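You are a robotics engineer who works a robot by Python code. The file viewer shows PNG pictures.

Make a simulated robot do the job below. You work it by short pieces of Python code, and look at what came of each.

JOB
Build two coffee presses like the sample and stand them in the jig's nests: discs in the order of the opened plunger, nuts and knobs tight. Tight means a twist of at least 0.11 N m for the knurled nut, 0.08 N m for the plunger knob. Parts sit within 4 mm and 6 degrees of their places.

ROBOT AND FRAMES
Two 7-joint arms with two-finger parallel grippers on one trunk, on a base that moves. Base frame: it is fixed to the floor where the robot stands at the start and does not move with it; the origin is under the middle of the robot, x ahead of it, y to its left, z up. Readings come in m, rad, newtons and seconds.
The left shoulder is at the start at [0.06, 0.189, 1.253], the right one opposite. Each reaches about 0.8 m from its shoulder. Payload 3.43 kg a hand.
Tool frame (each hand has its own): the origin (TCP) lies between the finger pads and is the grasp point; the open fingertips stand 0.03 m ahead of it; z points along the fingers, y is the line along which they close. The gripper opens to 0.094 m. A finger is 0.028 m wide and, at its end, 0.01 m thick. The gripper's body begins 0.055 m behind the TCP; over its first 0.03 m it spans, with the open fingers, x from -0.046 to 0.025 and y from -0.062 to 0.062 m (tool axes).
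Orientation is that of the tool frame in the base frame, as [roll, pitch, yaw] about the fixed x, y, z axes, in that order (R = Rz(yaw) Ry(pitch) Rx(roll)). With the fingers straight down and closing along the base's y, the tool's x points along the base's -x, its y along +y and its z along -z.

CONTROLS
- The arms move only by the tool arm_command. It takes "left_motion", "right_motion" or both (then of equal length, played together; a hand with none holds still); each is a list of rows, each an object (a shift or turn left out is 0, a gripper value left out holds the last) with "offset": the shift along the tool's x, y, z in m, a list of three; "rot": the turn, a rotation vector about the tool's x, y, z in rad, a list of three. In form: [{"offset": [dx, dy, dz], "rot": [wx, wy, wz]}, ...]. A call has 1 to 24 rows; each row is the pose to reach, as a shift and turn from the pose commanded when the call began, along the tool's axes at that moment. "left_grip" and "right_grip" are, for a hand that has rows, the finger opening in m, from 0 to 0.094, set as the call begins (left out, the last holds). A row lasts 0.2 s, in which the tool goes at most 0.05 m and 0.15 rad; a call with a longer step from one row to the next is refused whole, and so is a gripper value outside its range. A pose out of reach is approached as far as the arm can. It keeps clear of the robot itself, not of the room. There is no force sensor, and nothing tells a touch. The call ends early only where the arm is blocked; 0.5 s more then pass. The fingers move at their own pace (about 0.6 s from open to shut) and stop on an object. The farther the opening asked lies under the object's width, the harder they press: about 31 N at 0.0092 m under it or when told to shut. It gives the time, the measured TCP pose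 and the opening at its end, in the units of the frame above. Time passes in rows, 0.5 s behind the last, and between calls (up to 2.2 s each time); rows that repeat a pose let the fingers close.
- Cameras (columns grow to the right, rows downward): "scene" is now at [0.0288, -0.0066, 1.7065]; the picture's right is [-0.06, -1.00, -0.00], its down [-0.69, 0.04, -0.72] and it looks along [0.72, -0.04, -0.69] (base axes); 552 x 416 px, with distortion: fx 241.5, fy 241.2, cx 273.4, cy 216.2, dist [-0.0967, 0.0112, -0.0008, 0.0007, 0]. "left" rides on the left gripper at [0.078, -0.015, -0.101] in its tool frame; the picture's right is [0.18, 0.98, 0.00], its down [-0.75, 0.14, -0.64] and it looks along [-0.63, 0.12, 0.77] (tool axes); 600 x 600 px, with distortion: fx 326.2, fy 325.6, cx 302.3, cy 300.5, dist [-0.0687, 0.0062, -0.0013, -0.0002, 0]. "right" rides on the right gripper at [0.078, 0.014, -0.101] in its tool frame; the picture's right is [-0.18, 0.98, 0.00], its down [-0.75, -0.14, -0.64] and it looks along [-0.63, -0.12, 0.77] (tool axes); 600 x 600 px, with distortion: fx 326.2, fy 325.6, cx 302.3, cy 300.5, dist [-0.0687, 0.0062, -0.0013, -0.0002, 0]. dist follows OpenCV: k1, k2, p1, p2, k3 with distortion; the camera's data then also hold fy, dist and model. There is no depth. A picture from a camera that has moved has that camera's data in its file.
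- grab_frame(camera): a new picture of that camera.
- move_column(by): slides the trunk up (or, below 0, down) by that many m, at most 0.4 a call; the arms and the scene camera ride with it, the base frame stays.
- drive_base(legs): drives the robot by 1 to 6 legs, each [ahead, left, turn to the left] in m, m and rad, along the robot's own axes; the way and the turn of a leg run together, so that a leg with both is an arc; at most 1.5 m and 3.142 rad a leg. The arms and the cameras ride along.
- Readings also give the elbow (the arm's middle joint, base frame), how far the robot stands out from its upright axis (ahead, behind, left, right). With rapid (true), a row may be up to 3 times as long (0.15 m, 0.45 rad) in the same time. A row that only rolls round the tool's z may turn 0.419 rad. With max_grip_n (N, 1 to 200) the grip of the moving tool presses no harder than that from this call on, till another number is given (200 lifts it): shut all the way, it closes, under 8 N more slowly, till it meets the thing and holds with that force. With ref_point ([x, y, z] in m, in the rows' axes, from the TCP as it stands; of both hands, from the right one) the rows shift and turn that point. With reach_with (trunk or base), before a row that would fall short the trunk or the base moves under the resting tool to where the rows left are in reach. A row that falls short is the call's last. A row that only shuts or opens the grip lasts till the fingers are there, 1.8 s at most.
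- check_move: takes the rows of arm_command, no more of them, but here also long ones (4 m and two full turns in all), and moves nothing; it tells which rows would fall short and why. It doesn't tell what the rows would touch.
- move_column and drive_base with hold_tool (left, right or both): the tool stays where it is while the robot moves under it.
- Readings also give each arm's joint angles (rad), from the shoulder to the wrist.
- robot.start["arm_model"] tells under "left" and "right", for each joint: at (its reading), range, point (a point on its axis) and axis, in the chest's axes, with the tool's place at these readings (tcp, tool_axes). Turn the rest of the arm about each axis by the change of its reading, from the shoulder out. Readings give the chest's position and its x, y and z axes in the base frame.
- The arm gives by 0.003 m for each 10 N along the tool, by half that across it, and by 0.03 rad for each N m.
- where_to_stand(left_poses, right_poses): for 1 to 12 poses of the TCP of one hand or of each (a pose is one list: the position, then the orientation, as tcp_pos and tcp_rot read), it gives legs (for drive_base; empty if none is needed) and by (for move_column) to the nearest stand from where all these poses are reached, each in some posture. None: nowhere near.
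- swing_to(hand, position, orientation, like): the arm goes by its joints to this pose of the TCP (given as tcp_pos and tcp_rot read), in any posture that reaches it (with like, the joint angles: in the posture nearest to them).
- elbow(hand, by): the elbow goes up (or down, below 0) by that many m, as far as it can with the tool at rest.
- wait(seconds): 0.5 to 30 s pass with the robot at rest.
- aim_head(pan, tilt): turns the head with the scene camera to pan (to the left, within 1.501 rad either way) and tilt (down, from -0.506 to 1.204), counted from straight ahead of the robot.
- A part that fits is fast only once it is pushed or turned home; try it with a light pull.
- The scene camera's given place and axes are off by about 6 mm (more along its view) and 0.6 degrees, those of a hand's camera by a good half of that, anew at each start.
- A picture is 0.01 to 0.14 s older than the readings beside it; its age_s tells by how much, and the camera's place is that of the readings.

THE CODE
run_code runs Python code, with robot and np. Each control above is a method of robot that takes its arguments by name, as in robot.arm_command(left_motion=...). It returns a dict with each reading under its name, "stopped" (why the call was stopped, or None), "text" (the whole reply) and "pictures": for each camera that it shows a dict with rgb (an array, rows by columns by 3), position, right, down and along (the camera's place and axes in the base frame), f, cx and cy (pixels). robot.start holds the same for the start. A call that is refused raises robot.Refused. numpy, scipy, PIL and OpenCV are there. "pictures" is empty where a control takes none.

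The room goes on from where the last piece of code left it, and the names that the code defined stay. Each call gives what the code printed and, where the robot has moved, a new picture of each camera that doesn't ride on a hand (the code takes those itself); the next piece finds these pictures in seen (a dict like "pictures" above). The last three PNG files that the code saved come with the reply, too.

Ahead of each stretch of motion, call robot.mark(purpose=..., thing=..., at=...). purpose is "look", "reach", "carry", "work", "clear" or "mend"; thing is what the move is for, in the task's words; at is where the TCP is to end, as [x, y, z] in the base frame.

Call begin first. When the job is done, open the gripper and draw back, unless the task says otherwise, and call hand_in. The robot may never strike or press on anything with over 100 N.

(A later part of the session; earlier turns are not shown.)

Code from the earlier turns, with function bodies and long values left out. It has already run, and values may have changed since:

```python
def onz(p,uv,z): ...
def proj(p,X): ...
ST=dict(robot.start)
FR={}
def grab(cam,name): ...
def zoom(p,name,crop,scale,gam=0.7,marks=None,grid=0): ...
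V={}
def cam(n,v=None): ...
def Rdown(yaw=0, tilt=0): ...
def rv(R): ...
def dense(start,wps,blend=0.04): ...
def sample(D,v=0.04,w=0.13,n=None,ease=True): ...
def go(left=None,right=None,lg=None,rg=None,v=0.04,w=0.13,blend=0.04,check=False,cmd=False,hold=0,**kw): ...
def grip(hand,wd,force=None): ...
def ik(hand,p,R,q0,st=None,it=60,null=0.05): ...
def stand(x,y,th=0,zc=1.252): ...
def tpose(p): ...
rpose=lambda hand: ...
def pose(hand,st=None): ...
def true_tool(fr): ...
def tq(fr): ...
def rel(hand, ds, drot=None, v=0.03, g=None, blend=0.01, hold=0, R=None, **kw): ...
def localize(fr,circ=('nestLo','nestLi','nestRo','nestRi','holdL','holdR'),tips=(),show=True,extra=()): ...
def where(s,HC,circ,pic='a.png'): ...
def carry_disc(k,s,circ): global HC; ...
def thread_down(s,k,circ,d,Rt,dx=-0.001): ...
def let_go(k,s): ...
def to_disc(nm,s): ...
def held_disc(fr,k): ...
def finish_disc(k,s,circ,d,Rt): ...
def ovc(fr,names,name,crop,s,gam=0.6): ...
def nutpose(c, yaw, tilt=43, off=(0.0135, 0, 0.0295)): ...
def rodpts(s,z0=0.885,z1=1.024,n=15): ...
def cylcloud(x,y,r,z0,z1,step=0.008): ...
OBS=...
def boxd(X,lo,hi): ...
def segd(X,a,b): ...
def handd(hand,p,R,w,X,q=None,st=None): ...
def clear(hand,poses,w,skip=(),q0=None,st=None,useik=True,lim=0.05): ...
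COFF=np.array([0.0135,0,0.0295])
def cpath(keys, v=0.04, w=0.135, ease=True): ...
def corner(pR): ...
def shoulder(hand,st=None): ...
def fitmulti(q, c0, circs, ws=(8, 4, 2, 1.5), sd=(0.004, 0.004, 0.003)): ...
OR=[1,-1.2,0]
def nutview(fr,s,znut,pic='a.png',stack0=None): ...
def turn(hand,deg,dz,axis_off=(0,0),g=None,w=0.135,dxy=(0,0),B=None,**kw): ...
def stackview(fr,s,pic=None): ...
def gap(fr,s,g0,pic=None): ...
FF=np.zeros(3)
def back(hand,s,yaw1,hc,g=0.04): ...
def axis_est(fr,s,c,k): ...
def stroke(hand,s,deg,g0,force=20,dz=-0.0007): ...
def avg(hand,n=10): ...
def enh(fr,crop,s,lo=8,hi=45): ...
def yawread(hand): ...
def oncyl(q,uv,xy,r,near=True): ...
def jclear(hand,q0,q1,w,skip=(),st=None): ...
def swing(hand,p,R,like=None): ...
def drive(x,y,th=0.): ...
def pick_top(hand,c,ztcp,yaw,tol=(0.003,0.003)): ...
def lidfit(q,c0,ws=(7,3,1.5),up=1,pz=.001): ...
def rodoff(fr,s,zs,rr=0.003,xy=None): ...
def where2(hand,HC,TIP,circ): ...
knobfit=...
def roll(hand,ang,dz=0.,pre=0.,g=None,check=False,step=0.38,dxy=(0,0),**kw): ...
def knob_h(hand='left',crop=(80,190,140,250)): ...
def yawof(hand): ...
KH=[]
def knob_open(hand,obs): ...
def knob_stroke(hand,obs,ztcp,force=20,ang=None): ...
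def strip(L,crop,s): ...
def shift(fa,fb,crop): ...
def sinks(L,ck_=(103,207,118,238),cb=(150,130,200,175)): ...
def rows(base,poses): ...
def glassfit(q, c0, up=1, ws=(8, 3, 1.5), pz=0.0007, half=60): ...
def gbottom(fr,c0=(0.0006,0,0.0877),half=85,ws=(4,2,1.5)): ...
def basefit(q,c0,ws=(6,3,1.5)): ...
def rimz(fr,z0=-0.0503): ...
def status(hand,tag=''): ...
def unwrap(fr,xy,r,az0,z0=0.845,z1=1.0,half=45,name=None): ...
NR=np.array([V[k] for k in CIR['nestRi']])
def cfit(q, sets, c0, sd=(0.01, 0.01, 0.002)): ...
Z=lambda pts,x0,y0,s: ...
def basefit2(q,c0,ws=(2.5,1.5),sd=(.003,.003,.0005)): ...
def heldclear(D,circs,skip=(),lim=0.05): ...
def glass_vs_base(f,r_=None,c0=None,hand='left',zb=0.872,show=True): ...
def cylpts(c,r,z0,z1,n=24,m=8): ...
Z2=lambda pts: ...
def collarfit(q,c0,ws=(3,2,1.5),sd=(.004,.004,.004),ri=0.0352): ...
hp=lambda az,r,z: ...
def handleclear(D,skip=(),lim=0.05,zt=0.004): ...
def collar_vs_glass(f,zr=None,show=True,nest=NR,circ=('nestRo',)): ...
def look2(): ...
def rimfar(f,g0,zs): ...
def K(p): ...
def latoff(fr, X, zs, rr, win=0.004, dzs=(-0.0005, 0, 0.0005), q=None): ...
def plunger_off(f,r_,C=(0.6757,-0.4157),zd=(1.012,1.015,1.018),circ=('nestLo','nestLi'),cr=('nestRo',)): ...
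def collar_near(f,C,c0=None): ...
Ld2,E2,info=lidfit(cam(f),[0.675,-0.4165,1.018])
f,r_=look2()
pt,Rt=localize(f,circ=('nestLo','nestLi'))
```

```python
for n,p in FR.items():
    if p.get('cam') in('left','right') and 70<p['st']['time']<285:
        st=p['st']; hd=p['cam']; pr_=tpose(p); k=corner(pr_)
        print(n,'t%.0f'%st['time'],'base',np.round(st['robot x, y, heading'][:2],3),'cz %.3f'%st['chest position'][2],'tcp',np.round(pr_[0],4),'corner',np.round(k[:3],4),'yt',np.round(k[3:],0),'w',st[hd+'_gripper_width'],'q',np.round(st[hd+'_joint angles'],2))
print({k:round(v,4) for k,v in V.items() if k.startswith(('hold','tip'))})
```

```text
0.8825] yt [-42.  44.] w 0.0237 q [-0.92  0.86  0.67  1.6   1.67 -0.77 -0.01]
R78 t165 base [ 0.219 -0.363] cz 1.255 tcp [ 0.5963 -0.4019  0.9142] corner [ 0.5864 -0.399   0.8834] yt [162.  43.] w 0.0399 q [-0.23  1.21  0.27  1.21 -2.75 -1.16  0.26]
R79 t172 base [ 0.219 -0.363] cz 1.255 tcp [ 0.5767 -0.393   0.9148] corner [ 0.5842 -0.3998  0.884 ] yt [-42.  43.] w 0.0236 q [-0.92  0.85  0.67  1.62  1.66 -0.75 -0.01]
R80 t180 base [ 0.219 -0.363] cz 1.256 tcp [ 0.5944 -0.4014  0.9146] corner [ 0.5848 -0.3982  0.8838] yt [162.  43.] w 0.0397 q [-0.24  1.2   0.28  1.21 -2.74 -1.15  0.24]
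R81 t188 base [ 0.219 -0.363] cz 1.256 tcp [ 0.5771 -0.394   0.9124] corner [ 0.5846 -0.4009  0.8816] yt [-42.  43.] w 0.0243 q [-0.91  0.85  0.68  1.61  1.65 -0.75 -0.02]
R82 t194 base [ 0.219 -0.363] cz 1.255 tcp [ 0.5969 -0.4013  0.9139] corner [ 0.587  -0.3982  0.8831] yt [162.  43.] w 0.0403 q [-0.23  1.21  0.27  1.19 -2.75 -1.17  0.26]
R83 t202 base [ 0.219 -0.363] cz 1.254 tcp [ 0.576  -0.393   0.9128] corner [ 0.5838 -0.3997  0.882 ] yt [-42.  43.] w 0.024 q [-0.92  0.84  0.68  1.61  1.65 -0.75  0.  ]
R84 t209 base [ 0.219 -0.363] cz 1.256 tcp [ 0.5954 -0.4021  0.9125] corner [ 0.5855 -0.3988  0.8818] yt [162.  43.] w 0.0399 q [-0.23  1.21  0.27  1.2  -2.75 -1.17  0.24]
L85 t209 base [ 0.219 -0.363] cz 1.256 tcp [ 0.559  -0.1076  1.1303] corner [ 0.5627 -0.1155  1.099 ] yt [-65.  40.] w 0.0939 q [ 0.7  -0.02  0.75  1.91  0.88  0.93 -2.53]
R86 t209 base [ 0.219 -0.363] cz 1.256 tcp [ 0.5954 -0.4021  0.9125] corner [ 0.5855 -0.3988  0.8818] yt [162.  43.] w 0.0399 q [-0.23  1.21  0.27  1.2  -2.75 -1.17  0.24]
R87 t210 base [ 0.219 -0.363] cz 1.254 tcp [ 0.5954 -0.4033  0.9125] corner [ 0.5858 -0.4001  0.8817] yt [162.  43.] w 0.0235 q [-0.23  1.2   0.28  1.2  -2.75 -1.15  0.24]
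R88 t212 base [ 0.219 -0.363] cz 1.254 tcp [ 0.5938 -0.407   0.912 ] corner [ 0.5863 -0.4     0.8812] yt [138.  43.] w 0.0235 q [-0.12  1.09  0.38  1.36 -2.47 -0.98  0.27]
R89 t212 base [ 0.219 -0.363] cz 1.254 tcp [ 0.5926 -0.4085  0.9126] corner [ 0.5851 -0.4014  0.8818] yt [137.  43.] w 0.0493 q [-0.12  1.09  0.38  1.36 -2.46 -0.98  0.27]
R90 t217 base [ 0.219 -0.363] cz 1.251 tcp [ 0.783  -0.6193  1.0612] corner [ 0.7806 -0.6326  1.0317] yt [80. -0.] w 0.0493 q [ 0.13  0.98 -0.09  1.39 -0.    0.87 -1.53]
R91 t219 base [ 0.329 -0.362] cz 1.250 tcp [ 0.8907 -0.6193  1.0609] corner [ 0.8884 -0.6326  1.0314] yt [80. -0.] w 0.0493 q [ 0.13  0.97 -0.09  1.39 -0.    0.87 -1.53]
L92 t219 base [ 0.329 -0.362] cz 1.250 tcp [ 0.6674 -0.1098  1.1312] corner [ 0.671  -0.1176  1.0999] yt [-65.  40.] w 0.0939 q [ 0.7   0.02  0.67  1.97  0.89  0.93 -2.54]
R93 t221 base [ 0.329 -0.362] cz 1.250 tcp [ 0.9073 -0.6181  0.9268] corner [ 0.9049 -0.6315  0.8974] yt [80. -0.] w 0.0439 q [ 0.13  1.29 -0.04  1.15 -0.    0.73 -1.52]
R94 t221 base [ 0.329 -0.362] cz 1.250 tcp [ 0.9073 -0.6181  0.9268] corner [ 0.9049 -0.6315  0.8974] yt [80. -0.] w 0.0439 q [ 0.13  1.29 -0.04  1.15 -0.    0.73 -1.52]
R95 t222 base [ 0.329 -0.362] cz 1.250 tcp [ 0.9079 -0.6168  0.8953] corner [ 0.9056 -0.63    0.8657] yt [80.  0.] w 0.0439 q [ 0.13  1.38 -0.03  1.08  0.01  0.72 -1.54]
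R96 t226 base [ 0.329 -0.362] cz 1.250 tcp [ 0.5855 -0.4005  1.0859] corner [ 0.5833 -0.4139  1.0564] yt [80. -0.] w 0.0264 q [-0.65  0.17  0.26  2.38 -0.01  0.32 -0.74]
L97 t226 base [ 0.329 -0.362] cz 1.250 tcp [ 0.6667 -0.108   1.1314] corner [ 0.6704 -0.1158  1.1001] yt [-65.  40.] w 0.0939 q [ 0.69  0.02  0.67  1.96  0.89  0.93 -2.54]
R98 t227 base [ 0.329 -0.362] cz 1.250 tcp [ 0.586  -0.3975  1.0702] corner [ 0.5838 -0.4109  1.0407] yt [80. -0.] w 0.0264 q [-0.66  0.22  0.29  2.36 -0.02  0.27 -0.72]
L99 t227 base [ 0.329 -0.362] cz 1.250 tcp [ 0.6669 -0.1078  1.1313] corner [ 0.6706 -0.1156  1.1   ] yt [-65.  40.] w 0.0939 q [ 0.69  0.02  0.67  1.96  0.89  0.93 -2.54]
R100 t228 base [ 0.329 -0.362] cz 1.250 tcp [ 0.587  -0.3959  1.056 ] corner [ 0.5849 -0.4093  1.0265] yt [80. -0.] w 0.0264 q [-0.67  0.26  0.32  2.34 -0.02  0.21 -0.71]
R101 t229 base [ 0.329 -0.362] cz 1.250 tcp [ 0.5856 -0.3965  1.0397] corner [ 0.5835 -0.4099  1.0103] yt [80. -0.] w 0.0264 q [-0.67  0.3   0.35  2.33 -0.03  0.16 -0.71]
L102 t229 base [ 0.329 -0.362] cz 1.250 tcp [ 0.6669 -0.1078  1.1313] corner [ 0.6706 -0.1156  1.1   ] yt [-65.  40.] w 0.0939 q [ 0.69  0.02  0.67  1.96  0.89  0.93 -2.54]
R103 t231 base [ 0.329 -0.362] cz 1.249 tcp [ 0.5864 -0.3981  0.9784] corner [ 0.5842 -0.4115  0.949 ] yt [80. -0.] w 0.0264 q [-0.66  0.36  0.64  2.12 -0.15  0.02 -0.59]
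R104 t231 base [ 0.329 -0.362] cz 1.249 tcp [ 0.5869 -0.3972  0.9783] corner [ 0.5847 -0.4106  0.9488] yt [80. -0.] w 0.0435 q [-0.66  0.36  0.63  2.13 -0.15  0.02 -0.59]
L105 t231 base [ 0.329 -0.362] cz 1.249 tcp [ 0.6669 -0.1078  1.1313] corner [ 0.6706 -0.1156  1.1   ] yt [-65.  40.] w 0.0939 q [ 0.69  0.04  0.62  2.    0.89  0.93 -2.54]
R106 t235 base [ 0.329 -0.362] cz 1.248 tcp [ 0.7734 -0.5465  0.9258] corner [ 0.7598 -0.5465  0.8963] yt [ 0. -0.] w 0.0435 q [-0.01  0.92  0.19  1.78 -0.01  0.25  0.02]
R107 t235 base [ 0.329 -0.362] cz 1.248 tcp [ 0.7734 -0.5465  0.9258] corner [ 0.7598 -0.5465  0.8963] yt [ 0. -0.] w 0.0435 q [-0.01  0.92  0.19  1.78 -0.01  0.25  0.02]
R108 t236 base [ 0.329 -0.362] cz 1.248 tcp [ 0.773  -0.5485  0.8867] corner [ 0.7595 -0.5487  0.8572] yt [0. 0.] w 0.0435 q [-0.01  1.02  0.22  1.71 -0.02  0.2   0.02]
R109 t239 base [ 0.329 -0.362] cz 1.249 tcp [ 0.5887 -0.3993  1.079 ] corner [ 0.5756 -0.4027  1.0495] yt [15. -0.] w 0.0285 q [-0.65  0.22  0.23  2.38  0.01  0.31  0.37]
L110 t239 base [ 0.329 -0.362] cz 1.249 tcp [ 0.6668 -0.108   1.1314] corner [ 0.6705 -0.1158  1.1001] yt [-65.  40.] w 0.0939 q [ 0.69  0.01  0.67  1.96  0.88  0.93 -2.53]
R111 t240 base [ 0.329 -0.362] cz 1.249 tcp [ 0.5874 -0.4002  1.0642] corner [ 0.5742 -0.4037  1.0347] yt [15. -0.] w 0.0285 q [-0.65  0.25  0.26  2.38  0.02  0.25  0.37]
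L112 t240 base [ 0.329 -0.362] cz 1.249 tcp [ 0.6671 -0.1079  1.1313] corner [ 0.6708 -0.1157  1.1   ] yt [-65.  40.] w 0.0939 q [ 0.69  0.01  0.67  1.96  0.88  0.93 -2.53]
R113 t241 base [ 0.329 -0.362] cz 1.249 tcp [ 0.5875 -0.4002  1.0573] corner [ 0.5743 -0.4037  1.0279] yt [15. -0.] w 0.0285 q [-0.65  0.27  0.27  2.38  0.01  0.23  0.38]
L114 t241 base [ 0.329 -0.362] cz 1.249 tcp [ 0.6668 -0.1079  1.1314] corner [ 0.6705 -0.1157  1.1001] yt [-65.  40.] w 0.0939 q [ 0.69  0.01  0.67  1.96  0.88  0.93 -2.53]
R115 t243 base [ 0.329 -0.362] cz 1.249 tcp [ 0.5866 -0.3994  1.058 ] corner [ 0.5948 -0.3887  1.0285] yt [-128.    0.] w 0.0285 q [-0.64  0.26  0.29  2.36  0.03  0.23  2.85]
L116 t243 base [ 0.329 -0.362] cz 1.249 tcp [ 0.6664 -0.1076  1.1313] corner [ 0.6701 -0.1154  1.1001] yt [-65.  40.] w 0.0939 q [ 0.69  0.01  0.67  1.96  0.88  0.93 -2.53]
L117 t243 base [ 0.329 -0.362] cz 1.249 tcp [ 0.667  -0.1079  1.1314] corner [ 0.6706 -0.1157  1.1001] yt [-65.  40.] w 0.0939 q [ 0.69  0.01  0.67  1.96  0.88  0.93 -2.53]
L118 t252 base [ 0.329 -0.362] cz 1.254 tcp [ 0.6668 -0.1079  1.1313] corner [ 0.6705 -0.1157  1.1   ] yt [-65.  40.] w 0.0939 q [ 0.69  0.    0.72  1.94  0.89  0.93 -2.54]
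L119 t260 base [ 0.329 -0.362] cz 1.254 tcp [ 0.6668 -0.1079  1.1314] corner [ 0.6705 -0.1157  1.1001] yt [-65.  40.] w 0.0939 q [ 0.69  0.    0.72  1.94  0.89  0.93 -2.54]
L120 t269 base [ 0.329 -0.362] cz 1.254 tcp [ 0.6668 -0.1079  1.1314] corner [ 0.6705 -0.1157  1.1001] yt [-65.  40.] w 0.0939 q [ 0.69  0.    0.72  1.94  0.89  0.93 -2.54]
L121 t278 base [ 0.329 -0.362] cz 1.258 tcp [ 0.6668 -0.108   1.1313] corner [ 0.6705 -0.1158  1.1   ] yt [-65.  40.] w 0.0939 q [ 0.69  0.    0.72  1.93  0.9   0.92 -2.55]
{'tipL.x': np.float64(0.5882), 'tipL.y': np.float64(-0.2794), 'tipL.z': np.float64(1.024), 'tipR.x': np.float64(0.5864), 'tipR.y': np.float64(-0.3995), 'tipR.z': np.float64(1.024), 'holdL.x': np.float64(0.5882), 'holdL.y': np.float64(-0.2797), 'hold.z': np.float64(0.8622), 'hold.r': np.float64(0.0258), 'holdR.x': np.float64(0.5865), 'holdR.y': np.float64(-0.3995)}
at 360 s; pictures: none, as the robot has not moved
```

```python
for n,p in FR.items():
    if p.get('cam') in('left','right') and 72<p['st']['time']<150:
        st=p['st']; hd=p['cam']; pr_=tpose(p); k=corner(pr_)
        print(n,'t%.0f'%st['time'],np.round(st['robot x, y, heading'][:2],3),'cz %.3f'%st['chest position'][2],'tcp',np.round(pr_[0],4),'c',np.round(k[:3],4),np.round(k[3:],0),'w',st[hd+'_gripper_width'],np.round(st[hd+'_joint angles'],2))
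q=cam('L163')
for uv in [(100,700),(600,783),(800,806),(1250,850),(600,768)]: print('far edge',onz(q,Z2([uv])[0],0.85))
for uv in [(1120,795),(1310,548)]: print('strip',onz(q,Z2([uv])[0],0.85))
s=grab('scene','S_b'); zoom(s,'a.png',(100,230,330,400),5,0.7,grid=20)
```

```text
R46 t72 [ 0.219 -0.363] cz 1.252 tcp [ 0.5892 -0.2806  1.0536] c [ 0.5758 -0.2808  1.0241] [0. 0.] w 0.0673 [-0.72  0.47  0.49  1.55 -0.    0.63  0.72]
R47 t73 [ 0.219 -0.363] cz 1.252 tcp [ 0.5895 -0.2796  1.0524] c [ 0.576  -0.2798  1.0229] [0. 0.] w 0.0673 [-0.72  0.47  0.49  1.55 -0.    0.63  0.72]
R48 t75 [ 0.219 -0.363] cz 1.252 tcp [ 0.5884 -0.281   0.9785] c [ 0.5749 -0.2812  0.949 ] [0. 0.] w 0.0673 [-0.72  0.63  0.55  1.48 -0.    0.48  0.72]
R49 t75 [ 0.219 -0.363] cz 1.252 tcp [ 0.5883 -0.2809  0.9785] c [ 0.5748 -0.2811  0.949 ] [0. 0.] w 0.0781 [-0.72  0.63  0.55  1.48 -0.    0.48  0.72]
L50 t75 [ 0.219 -0.363] cz 1.252 tcp [ 0.5589 -0.1078  1.1298] c [ 0.5626 -0.1157  1.0985] [-65.  40.] w 0.0939 [ 0.69 -0.    0.71  1.94  0.89  0.93 -2.53]
L51 t75 [ 0.219 -0.363] cz 1.252 tcp [ 0.5589 -0.1078  1.1298] c [ 0.5626 -0.1157  1.0985] [-65.  40.] w 0.0939 [ 0.69 -0.    0.71  1.94  0.89  0.93 -2.53]
R52 t77 [ 0.219 -0.363] cz 1.253 tcp [ 0.7885 -0.4174  0.9157] c [ 0.7748 -0.4173  0.8863] [-0. -0.] w 0.0403 [-0.26  1.21  0.28  0.87  0.01  0.79  0.25]
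R53 t78 [ 0.219 -0.363] cz 1.253 tcp [ 0.7926 -0.4201  0.8793] c [ 0.7792 -0.4201  0.8497] [-0.  0.] w 0.0403 [-0.25  1.32  0.26  0.79  0.    0.77  0.25]
R54 t79 [ 0.219 -0.363] cz 1.253 tcp [ 0.7924 -0.421   0.8807] c [ 0.7789 -0.421   0.8512] [-0. -0.] w 0.0241 [-0.25  1.32  0.26  0.79 -0.    0.78  0.25]
R55 t82 [ 0.219 -0.363] cz 1.256 tcp [ 0.5865 -0.3971  1.0684] c [ 0.5731 -0.3971  1.0388] [-0.  0.] w 0.0239 [-0.47  0.25  0.56  1.82 -0.    0.5   0.47]
R56 t82 [ 0.219 -0.363] cz 1.256 tcp [ 0.5871 -0.3998  1.0566] c [ 0.5737 -0.3999  1.0271] [-0.  0.] w 0.0239 [-0.46  0.27  0.57  1.82 -0.    0.48  0.46]
L57 t82 [ 0.219 -0.363] cz 1.256 tcp [ 0.5592 -0.108   1.1297] c [ 0.5629 -0.1158  1.0985] [-65.  40.] w 0.0939 [ 0.69 -0.02  0.74  1.92  0.89  0.93 -2.53]
R58 t83 [ 0.219 -0.363] cz 1.256 tcp [ 0.5875 -0.3999  1.0418] c [ 0.574  -0.3999  1.0123] [-0.  0.] w 0.0239 [-0.46  0.31  0.6   1.8  -0.01  0.44  0.46]
R59 t85 [ 0.219 -0.363] cz 1.256 tcp [ 0.5868 -0.3984  0.9752] c [ 0.5734 -0.3984  0.9456] [-0.  0.] w 0.0239 [-0.46  0.47  0.67  1.71 -0.01  0.29  0.47]
R60 t85 [ 0.219 -0.363] cz 1.256 tcp [ 0.5869 -0.3984  0.9754] c [ 0.5734 -0.3984  0.9459] [-0.  0.] w 0.0416 [-0.46  0.47  0.67  1.71 -0.01  0.29  0.47]
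L61 t85 [ 0.219 -0.363] cz 1.256 tcp [ 0.5591 -0.1079  1.1298] c [ 0.5628 -0.1158  1.0985] [-65.  40.] w 0.0939 [ 0.69 -0.02  0.74  1.92  0.89  0.93 -2.53]
R62 t88 [ 0.219 -0.363] cz 1.256 tcp [ 0.58   -0.4091  0.9556] c [ 0.587  -0.4013  0.9249] [47. 43.] w 0.0498 [-0.18  0.42  1.08  1.84 -0.55 -0.92 -0.15]
R63 t91 [ 0.219 -0.363] cz 1.255 tcp [ 0.5954 -0.403   0.9267] c [ 0.586  -0.3987  0.8959] [155.  43.] w 0.0498 [-0.2   1.13  0.33  1.25 -2.68 -1.12  0.28]
R64 t92 [ 0.219 -0.363] cz 1.255 tcp [ 0.5943 -0.4042  0.9166] c [ 0.5849 -0.3999  0.8859] [155.  43.] w 0.0498 [-0.2   1.15  0.33  1.24 -2.68 -1.12  0.28]
R65 t93 [ 0.219 -0.363] cz 1.255 tcp [ 0.5936 -0.4035  0.9168] c [ 0.5842 -0.3993  0.886 ] [155.  43.] w 0.0236 [-0.2   1.15  0.33  1.24 -2.68 -1.12  0.28]
R66 t96 [ 0.219 -0.363] cz 1.256 tcp [ 0.5827 -0.4088  0.9172] c [ 0.5879 -0.3996  0.8865] [60. 44.] w 0.0236 [-0.08  0.64  1.    1.7  -0.83 -0.88 -0.2 ]
R67 t99 [ 0.219 -0.363] cz 1.256 tcp [ 0.5786 -0.394   0.9164] c [ 0.5871 -0.4008  0.8859] [-38.  44.] w 0.0236 [-0.93  0.82  0.73  1.6   1.59 -0.77  0.  ]
L68 t99 [ 0.219 -0.363] cz 1.256 tcp [ 0.5586 -0.1079  1.1305] c [ 0.5623 -0.1157  1.0992] [-65.  40.] w 0.0939 [ 0.69 -0.02  0.75  1.91  0.89  0.93 -2.53]
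R69 t107 [ 0.219 -0.363] cz 1.256 tcp [ 0.5963 -0.4022  0.9163] c [ 0.5865 -0.399   0.8856] [162.  43.] w 0.0399 [-0.23  1.19  0.29  1.2  -2.74 -1.16  0.26]
R70 t107 [ 0.219 -0.363] cz 1.256 tcp [ 0.5963 -0.4022  0.9163] c [ 0.5865 -0.399   0.8856] [162.  43.] w 0.0399 [-0.23  1.19  0.29  1.2  -2.74 -1.16  0.26]
R71 t114 [ 0.219 -0.363] cz 1.256 tcp [ 0.5772 -0.3926  0.9164] c [ 0.5853 -0.3995  0.8858] [-42.  44.] w 0.024 [-0.93  0.83  0.7   1.61  1.66 -0.77 -0.  ]
R72 t121 [ 0.219 -0.363] cz 1.256 tcp [ 0.5957 -0.4023  0.914 ] c [ 0.5859 -0.3991  0.8832] [162.  43.] w 0.04 [-0.23  1.2   0.28  1.19 -2.74 -1.17  0.26]
R73 t128 [ 0.219 -0.363] cz 1.255 tcp [ 0.5762 -0.3928  0.9131] c [ 0.5843 -0.3995  0.8825] [-42.  44.] w 0.0237 [-0.93  0.84  0.69  1.61  1.64 -0.76  0.02]
R74 t136 [ 0.219 -0.363] cz 1.256 tcp [ 0.5927 -0.4029  0.9161] c [ 0.5829 -0.3997  0.8853] [162.  43.] w 0.04 [-0.23  1.19  0.29  1.22 -2.74 -1.15  0.25]
R75 t143 [ 0.219 -0.363] cz 1.256 tcp [ 0.577  -0.3929  0.9157] c [ 0.5852 -0.3998  0.8851] [-42.  44.] w 0.0238 [-0.93  0.84  0.68  1.61  1.65 -0.77  0.01]
far edge [ 1.1005 -0.3656  0.85  ]
far edge [ 1.1158 -0.0724  0.85  ]
far edge [1.1155 0.0555 0.85  ]
far edge [1.1126 0.399  0.85  ]
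far edge [ 1.1022 -0.0741  0.85  ]
strip [1.0714 0.26   0.85  ]
strip [0.8855 0.2494 0.85  ]
at 360 s; pictures: a.png
```

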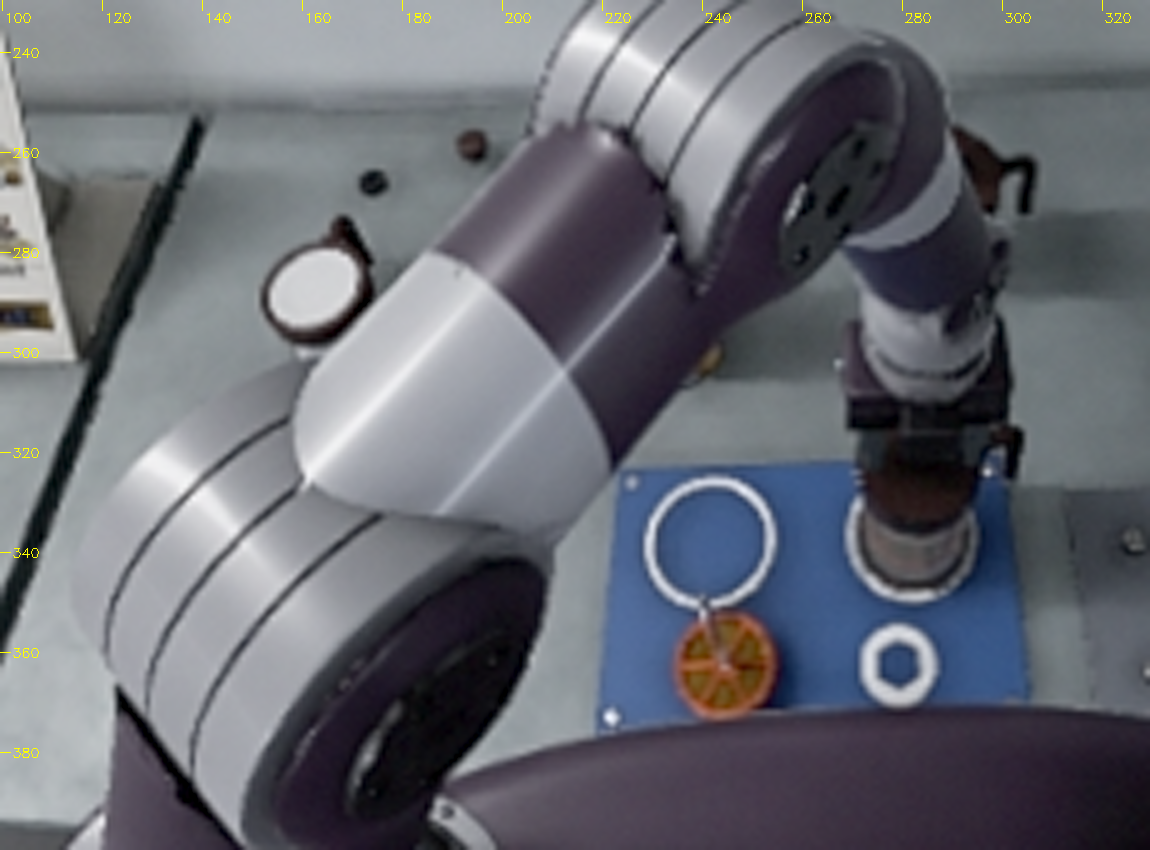

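```python
for k in ('rodR','lidR','stackR'): OBS.pop(k,None)
OBS['pressR']=np.vstack([OBS['pressR'],cylpts(NR,0.0419,1.0,1.01,m=2),cylpts(NR,0.0143,1.01,1.051,m=5)])
OBS['wall']=np.array([[1.11,y,z] for y in np.arange(-0.5,0.3,0.01) for z in np.arange(0.85,1.4,0.02)])
OBS['baseL']=cylpts((0.700,-0.001),0.0414,0.85,0.864,m=2)
NUT=np.array([1.0152,0.0629])
for bx,by in ((0.507,-0.295),(0.52,-0.28),(0.53,-0.27)):
    st=stand(bx,by,0,1.336); q0=[0.3,1.0,0.3,1.2,0,0.7,0.1]
    print(bx,by); clear('left',[(np.r_[NUT,z],Rdown(25)) for z in (1.05,0.98,0.93,0.882)],0.045,q0=q0,st=st)
# mirrored stroke
qR=np.array(FR['R71']['st']['right_joint angles']); print(qR,FR['L85']['st']['left_joint angles'],FR['R143']['st']['right_joint angles'])
st=stand(0.221,-0.317,0,1.255); X,Y=V['holdL.x'],V['holdL.y']
q0=qR*[-1,1,1,1,-1,1,-1]
seq=[nutpose([X,Y,0.883],y) for y in np.linspace(42,-162,25)]
clear('left',seq,0.04,q0=q0,st=st,lim=0.08)
```

```text
0.507 -0.295
{'peg2': (0.034, 'cam', 3), 'wall': (0.026, 'body', 0)} ik err 0.0000
 q min [ 0.36  0.94  0.2   0.95 -0.    0.52  0.08] max [ 0.36  1.47  0.28  1.28 -0.    0.64  0.08] end [ 0.36  1.47  0.2   0.95 -0.    0.52  0.08]
0.52 -0.28
{'peg2': (0.034, 'cam', 3), 'wall': (0.026, 'body', 0)} ik err 0.0000
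 q min [ 0.34  0.88  0.26  1.03 -0.    0.45  0.1 ] max [ 0.34  1.4   0.33  1.35 -0.    0.58  0.1 ] end [ 0.34  1.4   0.26  1.03 -0.    0.45  0.1 ]
0.53 -0.27
{'peg2': (0.034, 'cam', 3), 'wall': (0.026, 'body', 0)} ik err 0.0000
 q min [ 0.32  0.84  0.31  1.08 -0.    0.4   0.11] max [ 0.33  1.35  0.36  1.4  -0.    0.54  0.11] end [ 0.33  1.35  0.31  1.08 -0.    0.4   0.11]
[-0.927  0.833  0.695  1.606  1.658 -0.766 -0.002] [0.695, -0.023, 0.752, 1.913, 0.885, 0.934, -2.532] [0.639, 0.079, 0.824, 1.721, 0.614, 0.946, -2.595]
{'rodL': (0.011, 'body', 3), 'stackL': (0.004, 'finger', 22), 'opened': (0.026, 'fore', 24), 'pressR': (0.051, 'body', 24)} ik err 0.0000
 q min [-0.91  0.61  0.13  1.29 -2.74 -1.15 -0.22] max [-0.01  1.28  1.09  1.77  1.68 -0.75  0.28] end [-0.23  1.28  0.13  1.29 -2.74 -1.15  0.25]
at 360 s; pictures: none, as the robot has not moved
```

```python
for ya,yb in ((52,-152),(60,-155),(68,-158)):
    print(ya,yb); clear('left',[nutpose([X,Y,0.883],y) for y in np.linspace(ya,yb,25)],0.04,q0=qR,st=st,lim=0.08)
pl=pose('left')[0]; BX,BY=0.52,-0.28; dB=np.array([BX,BY])-ST['robot x, y, heading'][:2]; print(dB)
tgt=np.r_[NUT-dB,1.04]
wl=[([pl[0],pl[1],1.115],Rdown(-178)),([0.72,-0.26,1.13],Rdown(-110)),([0.79,-0.08,1.10],Rdown(-20)),(tgt,Rdown(25))]
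Sl=sample(dense(pose('left'),wl,[0.02,0.06,0.06])); print(len(Sl)); clear('left',Sl,0.045)
# sweep of both hands during the drive
for hd,P0,w_ in (('left',(tgt,Rdown(25)),0.045),('right',pose('right'),0.092)):
    clear(hd,[(P0[0]+np.r_[dB*t,0],P0[1]) for t in np.linspace(0,1,10)],w_,useik=False,lim=0.09)
```

```text
52 -152
{'rodL': (0.011, 'body', 4), 'stackL': (0.004, 'finger', 20), 'opened': (0.037, 'fore', 24), 'pressR': (0.047, 'body', 0)} ik err 0.0000
 q min [-0.91  0.64  0.15  1.36 -2.64 -1.08 -0.23] max [-0.01  1.24  1.04  1.79  1.9  -0.75  0.28] end [-0.18  1.24  0.15  1.36 -2.64 -1.07  0.27]
60 -155
{'rodL': (0.011, 'body', 5), 'stackL': (0.004, 'finger', 23), 'opened': (0.033, 'fore', 24), 'pressR': (0.038, 'body', 0)} ik err 0.0000
 q min [-0.91  0.65  0.14  1.35 -2.67 -1.1  -0.24] max [-0.01  1.26  1.02  1.81  2.06 -0.75  0.28] end [-0.2   1.26  0.14  1.35 -2.67 -1.1   0.27]
68 -158
{'rodL': (0.011, 'body', 5), 'stackL': (0.004, 'finger', 24), 'opened': (0.029, 'fore', 24), 'pressR': (0.027, 'body', 0)} ik err 0.0000
 q min [-0.91  0.67  0.13  1.33 -2.7  -1.12 -0.24] max [-0.01  1.27  1.    1.82  2.21 -0.75  0.28] end [-0.21  1.27  0.13  1.33 -2.7  -1.12  0.26]
[0.1911 0.0819]
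30
{'pressR': (0.008, 'finger', 0)} ik err 0.0000
 q min [-0.71  0.43  0.13  1.47  0.    0.39 -2.43] max [0.34 1.   0.53 1.94 0.   0.55 0.1 ] end [0.34 1.   0.13 1.47 0.   0.55 0.1 ]
{'peg1': (0.062, 'finger', 0), 'peg2': (0.059, 'finger', 0), 'wall': (0.026, 'body', 9)} ik err 0.0000
{} ik err 0.0000
at 360 s; pictures: none, as the robot has not moved
```

```python
tgt=np.r_[NUT-dB-[0.012,0],1.04]
wl=[([pl[0],pl[1],1.115],Rdown(-178)),([0.72,-0.26,1.13],Rdown(-110)),([0.785,-0.08,1.10],Rdown(-20)),(tgt,Rdown(25))]
robot.mark(purpose='reach',thing='knurled nut (second)',at=[NUT[0],NUT[1],0.882])
go(left=wl,lg=0.042,blend=[0.02,0.06,0.06])
r_=avg('right',5); FR[r_]['rgb']=FR[r_]['avg'].round().astype(np.uint8); zoom(FR[r_],'b.png',(40,80,420,320),3.2,0.7)
drive(BX,BY)
f=avg('left',5); FR[f]['rgb']=FR[f]['avg'].round().astype(np.uint8); print(f,r_,pose('left')[0]); zoom(FR[f],'a.png',(0,0,600,420),2.2,0.7,grid=50)
```

```text
left t=367.7 p [ 0.8143 -0.0188  1.0398] err mm [ 2.2  0.2 -0.2] rot mrad [-5.  2. -2.] w 0.0421 q [0.351, 0.831, 0.431, 1.323, 0.01, 0.559, 0.075]
["left joints allow a turn about the tool's z of: [2.967, -2.793]"]
base [0.5216, -0.2767, 0.003] [0.5211, -0.2804, 1.3366] None t 369.9
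L194 R193 [1.0026 0.0655 1.0394]
at 370 s; pictures: scene, b.png, a.png
```

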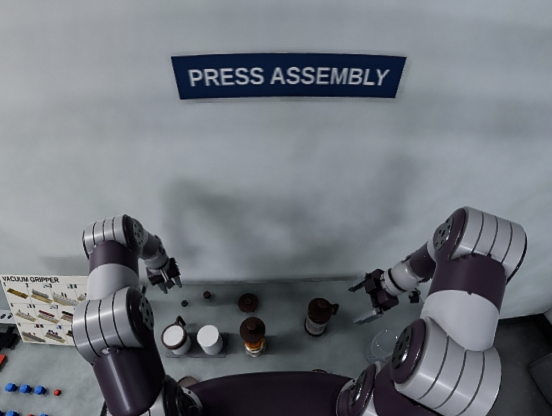

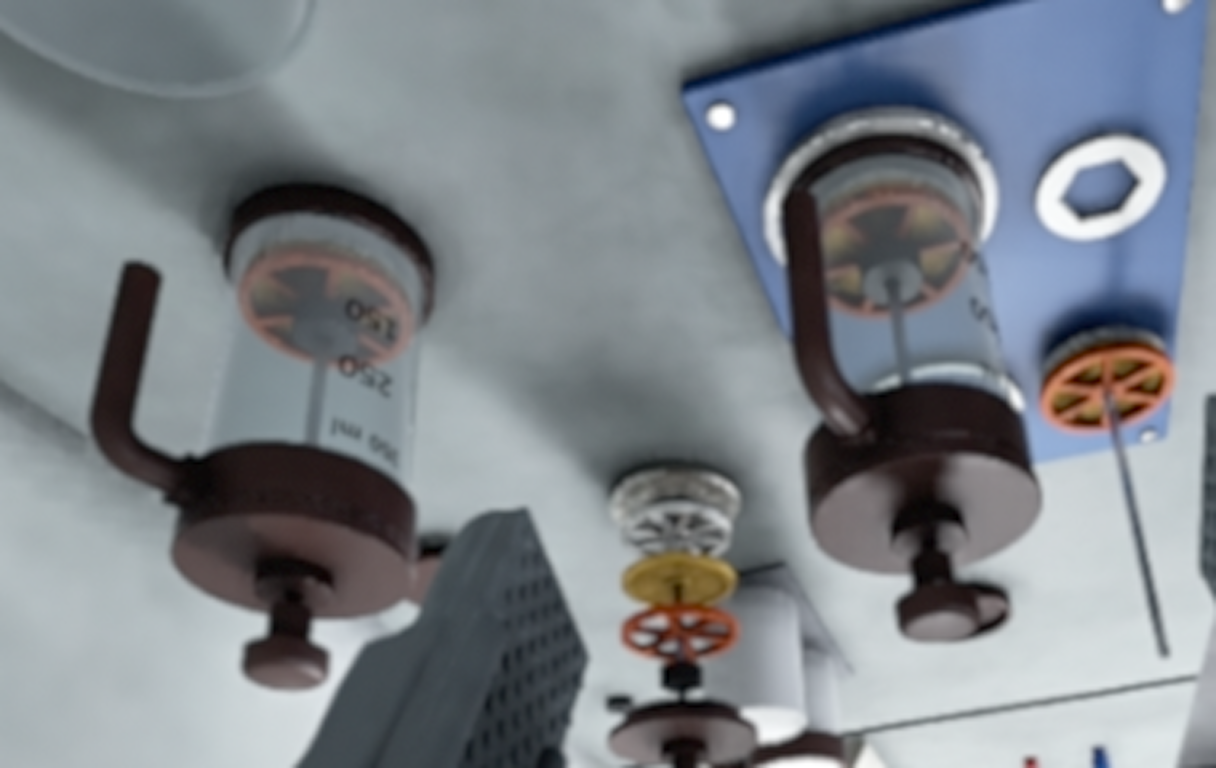

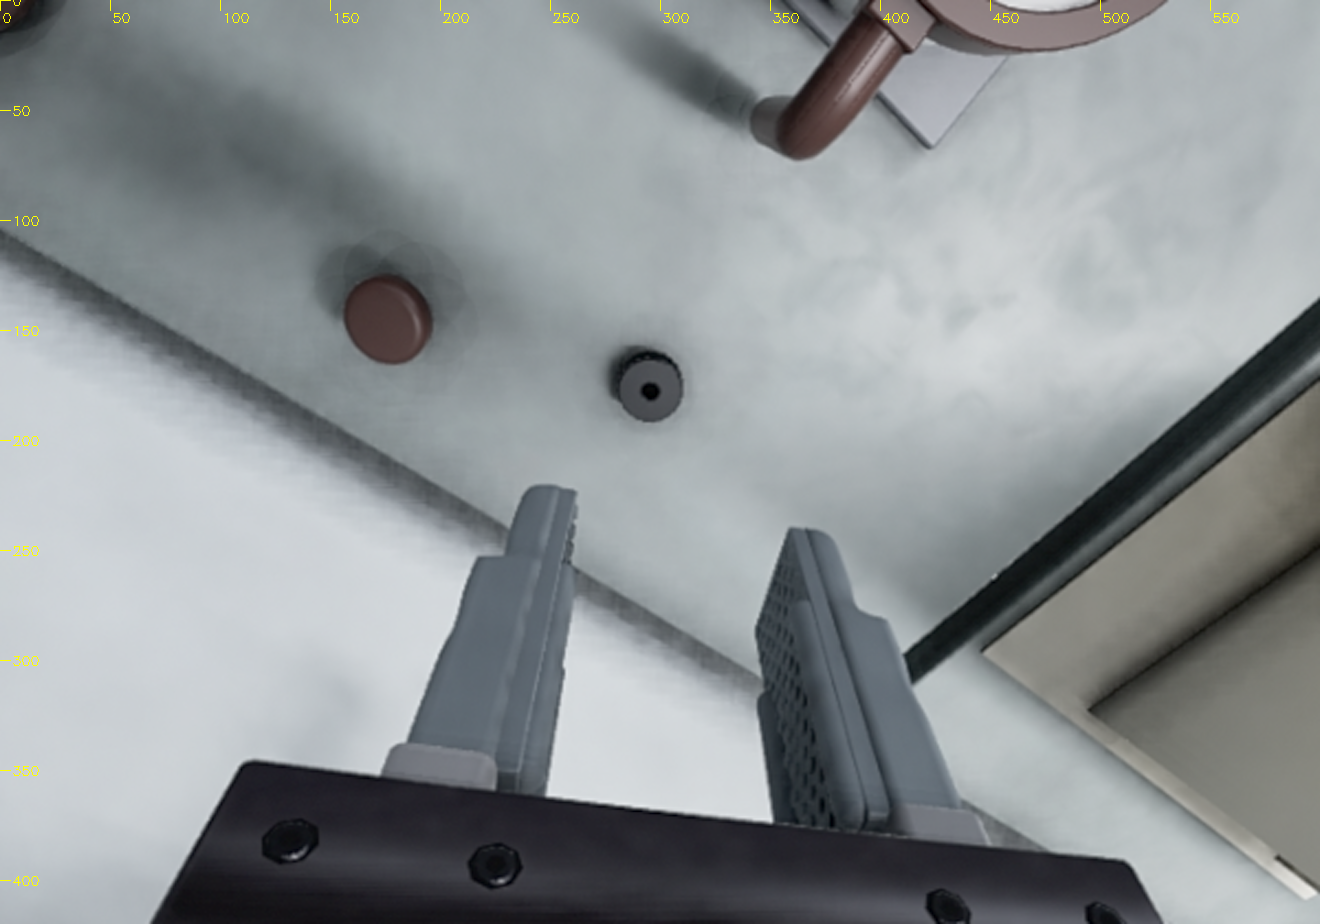

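```python
q=cam('L194'); n0=onz(q,Z2([(651,391)])[0],0.860); print(n0)
nc,E,info=fitmulti(q,n0,[(0,.0124,'far',100,1,None,3),(0,.00375,'far',180,1,None,3)],ws=(2,1.5),sd=(.002,.002,.0002)); print('nut',nc,info)
KN,E2,info=knobfit(q,[1.0434,-0.0302,0.876]); print('knob',KN,info)
s=grab('scene','S_c'); qs=cam('S_c'); zoom(s,'b.png',(160,280,290,370),8,0.7,grid=20,marks=[proj(qs,[nc,KN])])
pt,Rt=true_tool('L194'); d=np.r_[nc[:2],0.905]-pt
rel('left',[[d[0],d[1],d[2]*0.55],d],drot=rv(Rdown(25)@Rt.T),R=Rt,v=0.035)
f=avg('left',4); FR[f]['rgb']=FR[f]['avg'].round().astype(np.uint8); q=cam(f)
nc2,E,info=fitmulti(q,nc,[(0,.0124,'far',100,1,None,3),(0,.00375,'far',180,1,None,3)],ws=(5,2,1.5),sd=(.003,.003,.0005)); print('nut',nc2,info,true_tool(f)[0])
zoom(q,'a.png',(200,120,420,340),4,0.7,marks=[(E,(255,0,0))])
```

```text
[1.0179 0.0669 0.86  ]
nut [1.0181 0.0665 0.86  ] [(29, 0.05), (33, -0.18)]
knob [ 1.0476 -0.0259  0.876 ] [(33, 0.09), (33, 0.06)]
left t=371.5 p [1.0181 0.0663 0.9059] err mm [ 0.  -0.3  0.9] rot mrad [ 2. -0.  1.] w 0.0421 q [0.34, 1.278, 0.382, 0.984, 0.0, 0.497, 0.093]
["left joints allow a turn about the tool's z of: [2.967, -2.793]"]
nut [1.0178 0.066  0.86  ] [(33, -0.09), (29, -0.09)] [1.0181 0.0663 0.9059]
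at 371 s; pictures: scene, b.png, a.png
```

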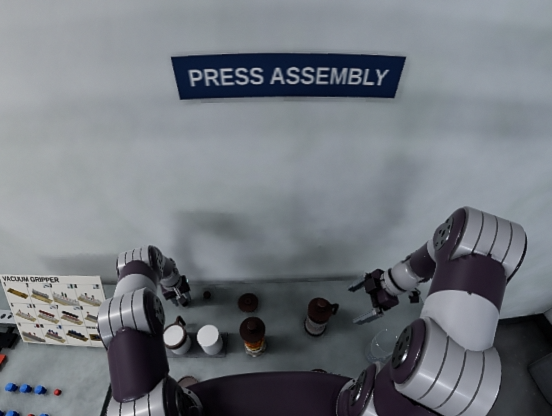

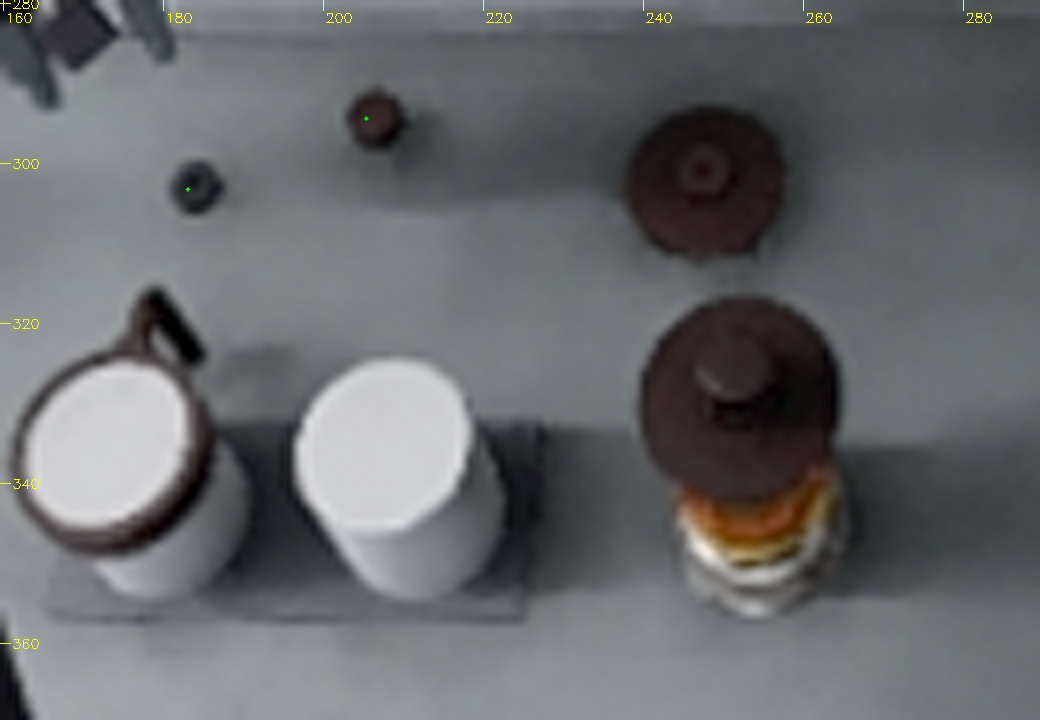

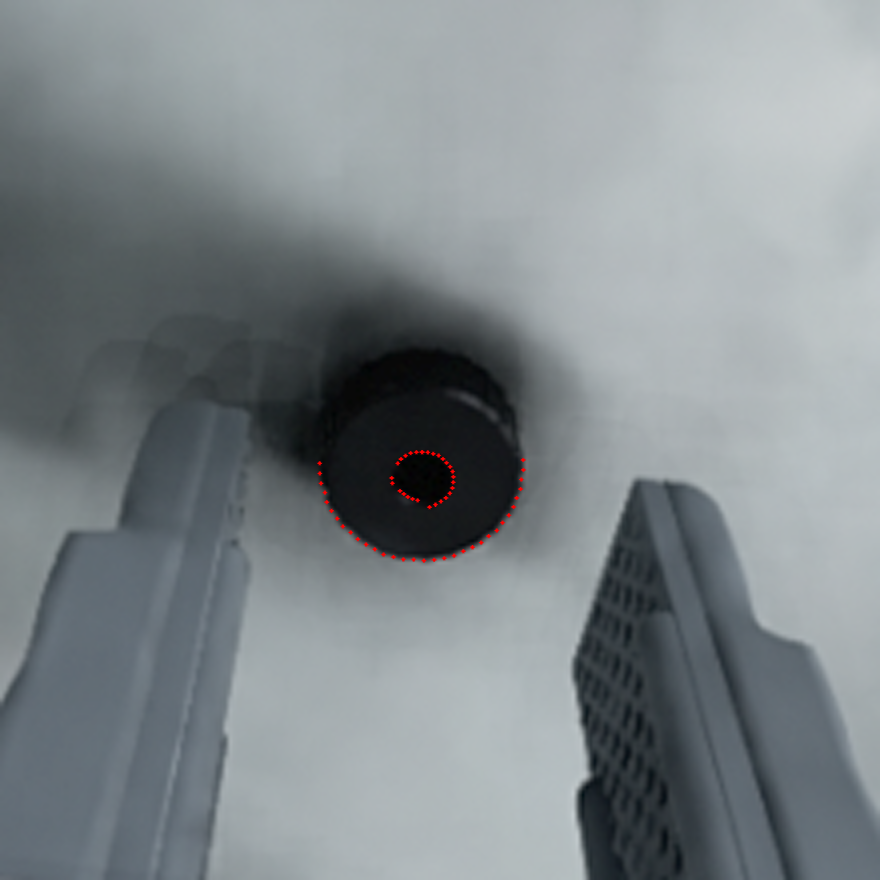

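```python
LID=onz(qs,(247.4-1.2,300.8+0.2),0.872); print('lid',LID)
rel('left',[[-0.0003,-0.0003,-0.0235]],v=0.015)
print(rpose('left')[0])
grip('left',0.0,20)
f=avg('left',5); FR[f]['rgb']=FR[f]['avg'].round().astype(np.uint8); q=tq(f)
NT,E,info=fitmulti(q,[0,0,0.0222],[(0,.0124,'far',70,1,None,2),(0,.00375,'far',180,1,None,1.5)],ws=(5,2,1.5),sd=(.003,.003,.001)); print(f,'nut top in tool',NT,info,true_tool(f)[0])
zoom(q,'a.png',(240,170,380,310),6,0.5,marks=[(E,(255,0,0))])
```

```text
lid [ 1.0135 -0.1966  0.872 ]
left t=372.3 p [1.0176 0.0651 0.8818] err mm [-0.2 -0.8 -0.6] rot mrad [-2.  0. -0.] w 0.0421 q [0.337, 1.36, 0.365, 0.923, 0.0, 0.49, 0.096]
["left joints allow a turn about the tool's z of: [2.967, -2.793]"]
[1.0185 0.0642 0.8817]
left grip -> 0.0239 p [1.0179 0.0652 0.8815] None
L196 nut top in tool [-0.0013  0.0001  0.0226] [(28, -0.06), (11, -0.27)] [1.0179 0.0652 0.8815]
at 373 s; pictures: scene, a.png
```

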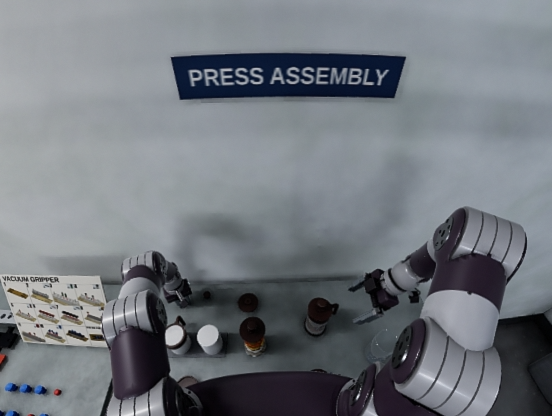

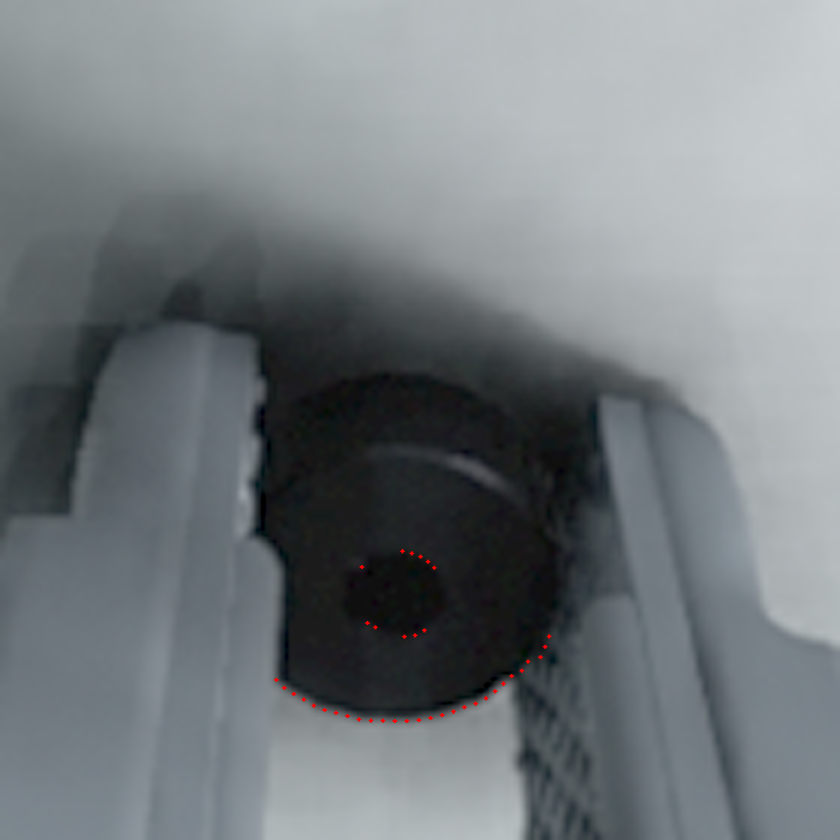

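```python
for bx,by,cz in ((0.221,-0.317,1.336),(0.25,-0.317,1.336),(0.28,-0.317,1.336),(0.25,-0.36,1.336),(0.25,-0.28,1.336)):
    st=stand(bx,by,0,cz); print(bx,by,cz); q_=ik('left',*nutpose([X,Y,0.883],42),qR,st)[0]
    clear('left',[nutpose([X,Y,0.883],y) for y in np.r_[50,60,np.linspace(60,-155,25)]],0.04,q0=q_,st=st,lim=0.06)
```

```text
0.221 -0.317 1.336
{'rodL': (0.011, 'body', 7), 'stackL': (0.004, 'finger', 25), 'opened': (0.033, 'fore', 26), 'pressR': (0.038, 'body', 1)} ik err 0.0000
 q min [-0.91  1.05  0.08  1.13 -2.67 -1.17 -0.3 ] max [-0.01  1.54  0.9   1.62  2.02 -0.75  0.3 ] end [-0.2   1.54  0.08  1.13 -2.67 -1.09  0.26]
0.25 -0.317 1.336
{'rodL': (0.011, 'body', 7), 'stackL': (0.004, 'finger', 25), 'opened': (0.033, 'fore', 26), 'pressR': (0.038, 'body', 1)} ik err 0.0000
 q min [-1.    1.06  0.11  1.28 -2.62 -1.26 -0.38] max [-0.01  1.48  0.94  1.65  2.03 -0.74  0.39] end [-0.21  1.48  0.11  1.28 -2.62 -0.98  0.2 ]
0.28 -0.317 1.336
{'rodL': (0.011, 'body', 7), 'stackL': (0.004, 'finger', 25), 'opened': (0.033, 'fore', 26), 'pressR': (0.038, 'body', 1)} ik err 0.0000
 q min [-1.09  1.07  0.14  1.42 -2.57 -1.35 -0.47] max [-0.01  1.43  0.98  1.69  2.04 -0.72  0.48] end [-0.23  1.43  0.14  1.42 -2.57 -0.88  0.13]
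0.25 -0.36 1.336
{'rodL': (0.011, 'body', 7), 'stackL': (0.004, 'finger', 25), 'opened': (0.033, 'fore', 26), 'pressR': (0.038, 'body', 1)} ik err 0.0000
 q min [-0.9   1.02  0.12  1.31 -2.7  -1.29 -0.42] max [ 0.15  1.46  1.04  1.62  1.85 -0.72  0.42] end [-0.11  1.46  0.12  1.31 -2.7  -0.97  0.16]
0.25 -0.28 1.336
{'rodL': (0.011, 'body', 7), 'stackL': (0.004, 'finger', 25), 'opened': (0.033, 'fore', 26), 'pressR': (0.038, 'body', 1)} ik err 0.0000
 q min [-1.06  1.1   0.08  1.25 -2.57 -1.21 -0.34] max [-0.14  1.5   0.83  1.68  2.16 -0.74  0.34] end [-0.3   1.5   0.08  1.25 -2.57 -1.    0.25]
at 373 s; pictures: none, as the robot has not moved
```

```python
BX,BY=0.25,-0.317; dB=np.array([BX,BY])-ST['robot x, y, heading'][:2]; pl=pose('left')[0]
tgt=np.r_[np.array([X,Y])-dB,1.115]
wl=[([pl[0]-0.004,pl[1],1.0],Rdown(24)),([0.95,-0.07,1.115],Rdown(8)),(tgt,Rdown(-8))]
Sl=sample(dense(pose('left'),wl,0.05)); print(len(Sl)); clear('left',Sl,0.024)
for hd,P0,w_ in (('left',(tgt,Rdown(-8)),0.024),('right',pose('right'),0.092)):
    clear(hd,[(P0[0]+np.r_[dB*t,0],P0[1]) for t in np.linspace(0,1,15)],w_,useik=False,lim=0.09)
robot.mark(purpose='carry',thing='knurled nut onto the second rod',at=[X,Y,0.976])
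go(left=wl,blend=0.05)
drive(BX,BY)
f,r_=look2()
pt,Rt=localize(f,circ=('nestLo','nestLi')); print(pt,rv(Rt@Rdown(-8).T))
q=tq(f); NT,E,info=fitmulti(q,NT,[(0,.0124,'far',70,1,None,2),(0,.00375,'far',180,0,None,1.5),(0.01,.0124,'near',50,1,None,2)],ws=(3,2,1.5),sd=(.002,.002,.001)); print('nut top in tool',NT,info)
zoom(q,'a.png',(100,40,500,380),2.8,0.6,marks=[(E,(255,0,0)),proj(cam(f),rodpts('L'))]); localize(r_,circ=('nestLo','nestLi')); zoom(FR[r_],'b.png',(200,80,450,340),4,0.7,marks=[proj(cam(r_),rodpts('L'))])
```

```text
14
{'opened': (0.035, 'finger', 13), 'wall': (0.024, 'body', 0)} ik err 0.0000
 q min [-0.49  0.4   0.36  0.99 -0.    0.32  0.07] max [ 0.34  1.3   0.41  2.01 -0.    0.5   0.35] end [-0.49  0.4   0.41  2.01 -0.    0.32  0.35]
{'rodL': (0.061, 'finger', 13), 'opened': (0.035, 'finger', 2)} ik err 0.0000
{} ik err 0.0000
left t=376.9 p [ 0.8578 -0.239   1.1152] err mm [-2.   0.4  0.2] rot mrad [ 3. -5.  2.] w 0.024 q [-0.494, 0.267, 0.62, 1.897, -0.012, 0.354, 0.363]
["left joints allow a turn about the tool's z of: [3.316, -2.618]"]
base [0.2546, -0.3184, 0.01] [0.2516, -0.3212, 1.3353] None t 379.3
L197 R198
L197 loc: screws 2 [ 0.2 -0.3 -0.1 -0.1] edges [11, 31] corr [ 0.1  0.9 -1.4 -0.8 -1.   0.6]
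[ 0.5882 -0.2802  1.1165] [ 0.0032 -0.0088 -0.0007]
nut top in tool [-0.0006 -0.0001  0.0217] [(28, 0.04), (0, None), (33, 0.03)]
R198 loc: screws 2 [ 0.1  0.3 -0.6 -0.4] edges [14, 21] corr [-0.2  0.2 -1.2  1.4 -0.   1.3]
at 379 s; pictures: scene, a.png, b.png
```

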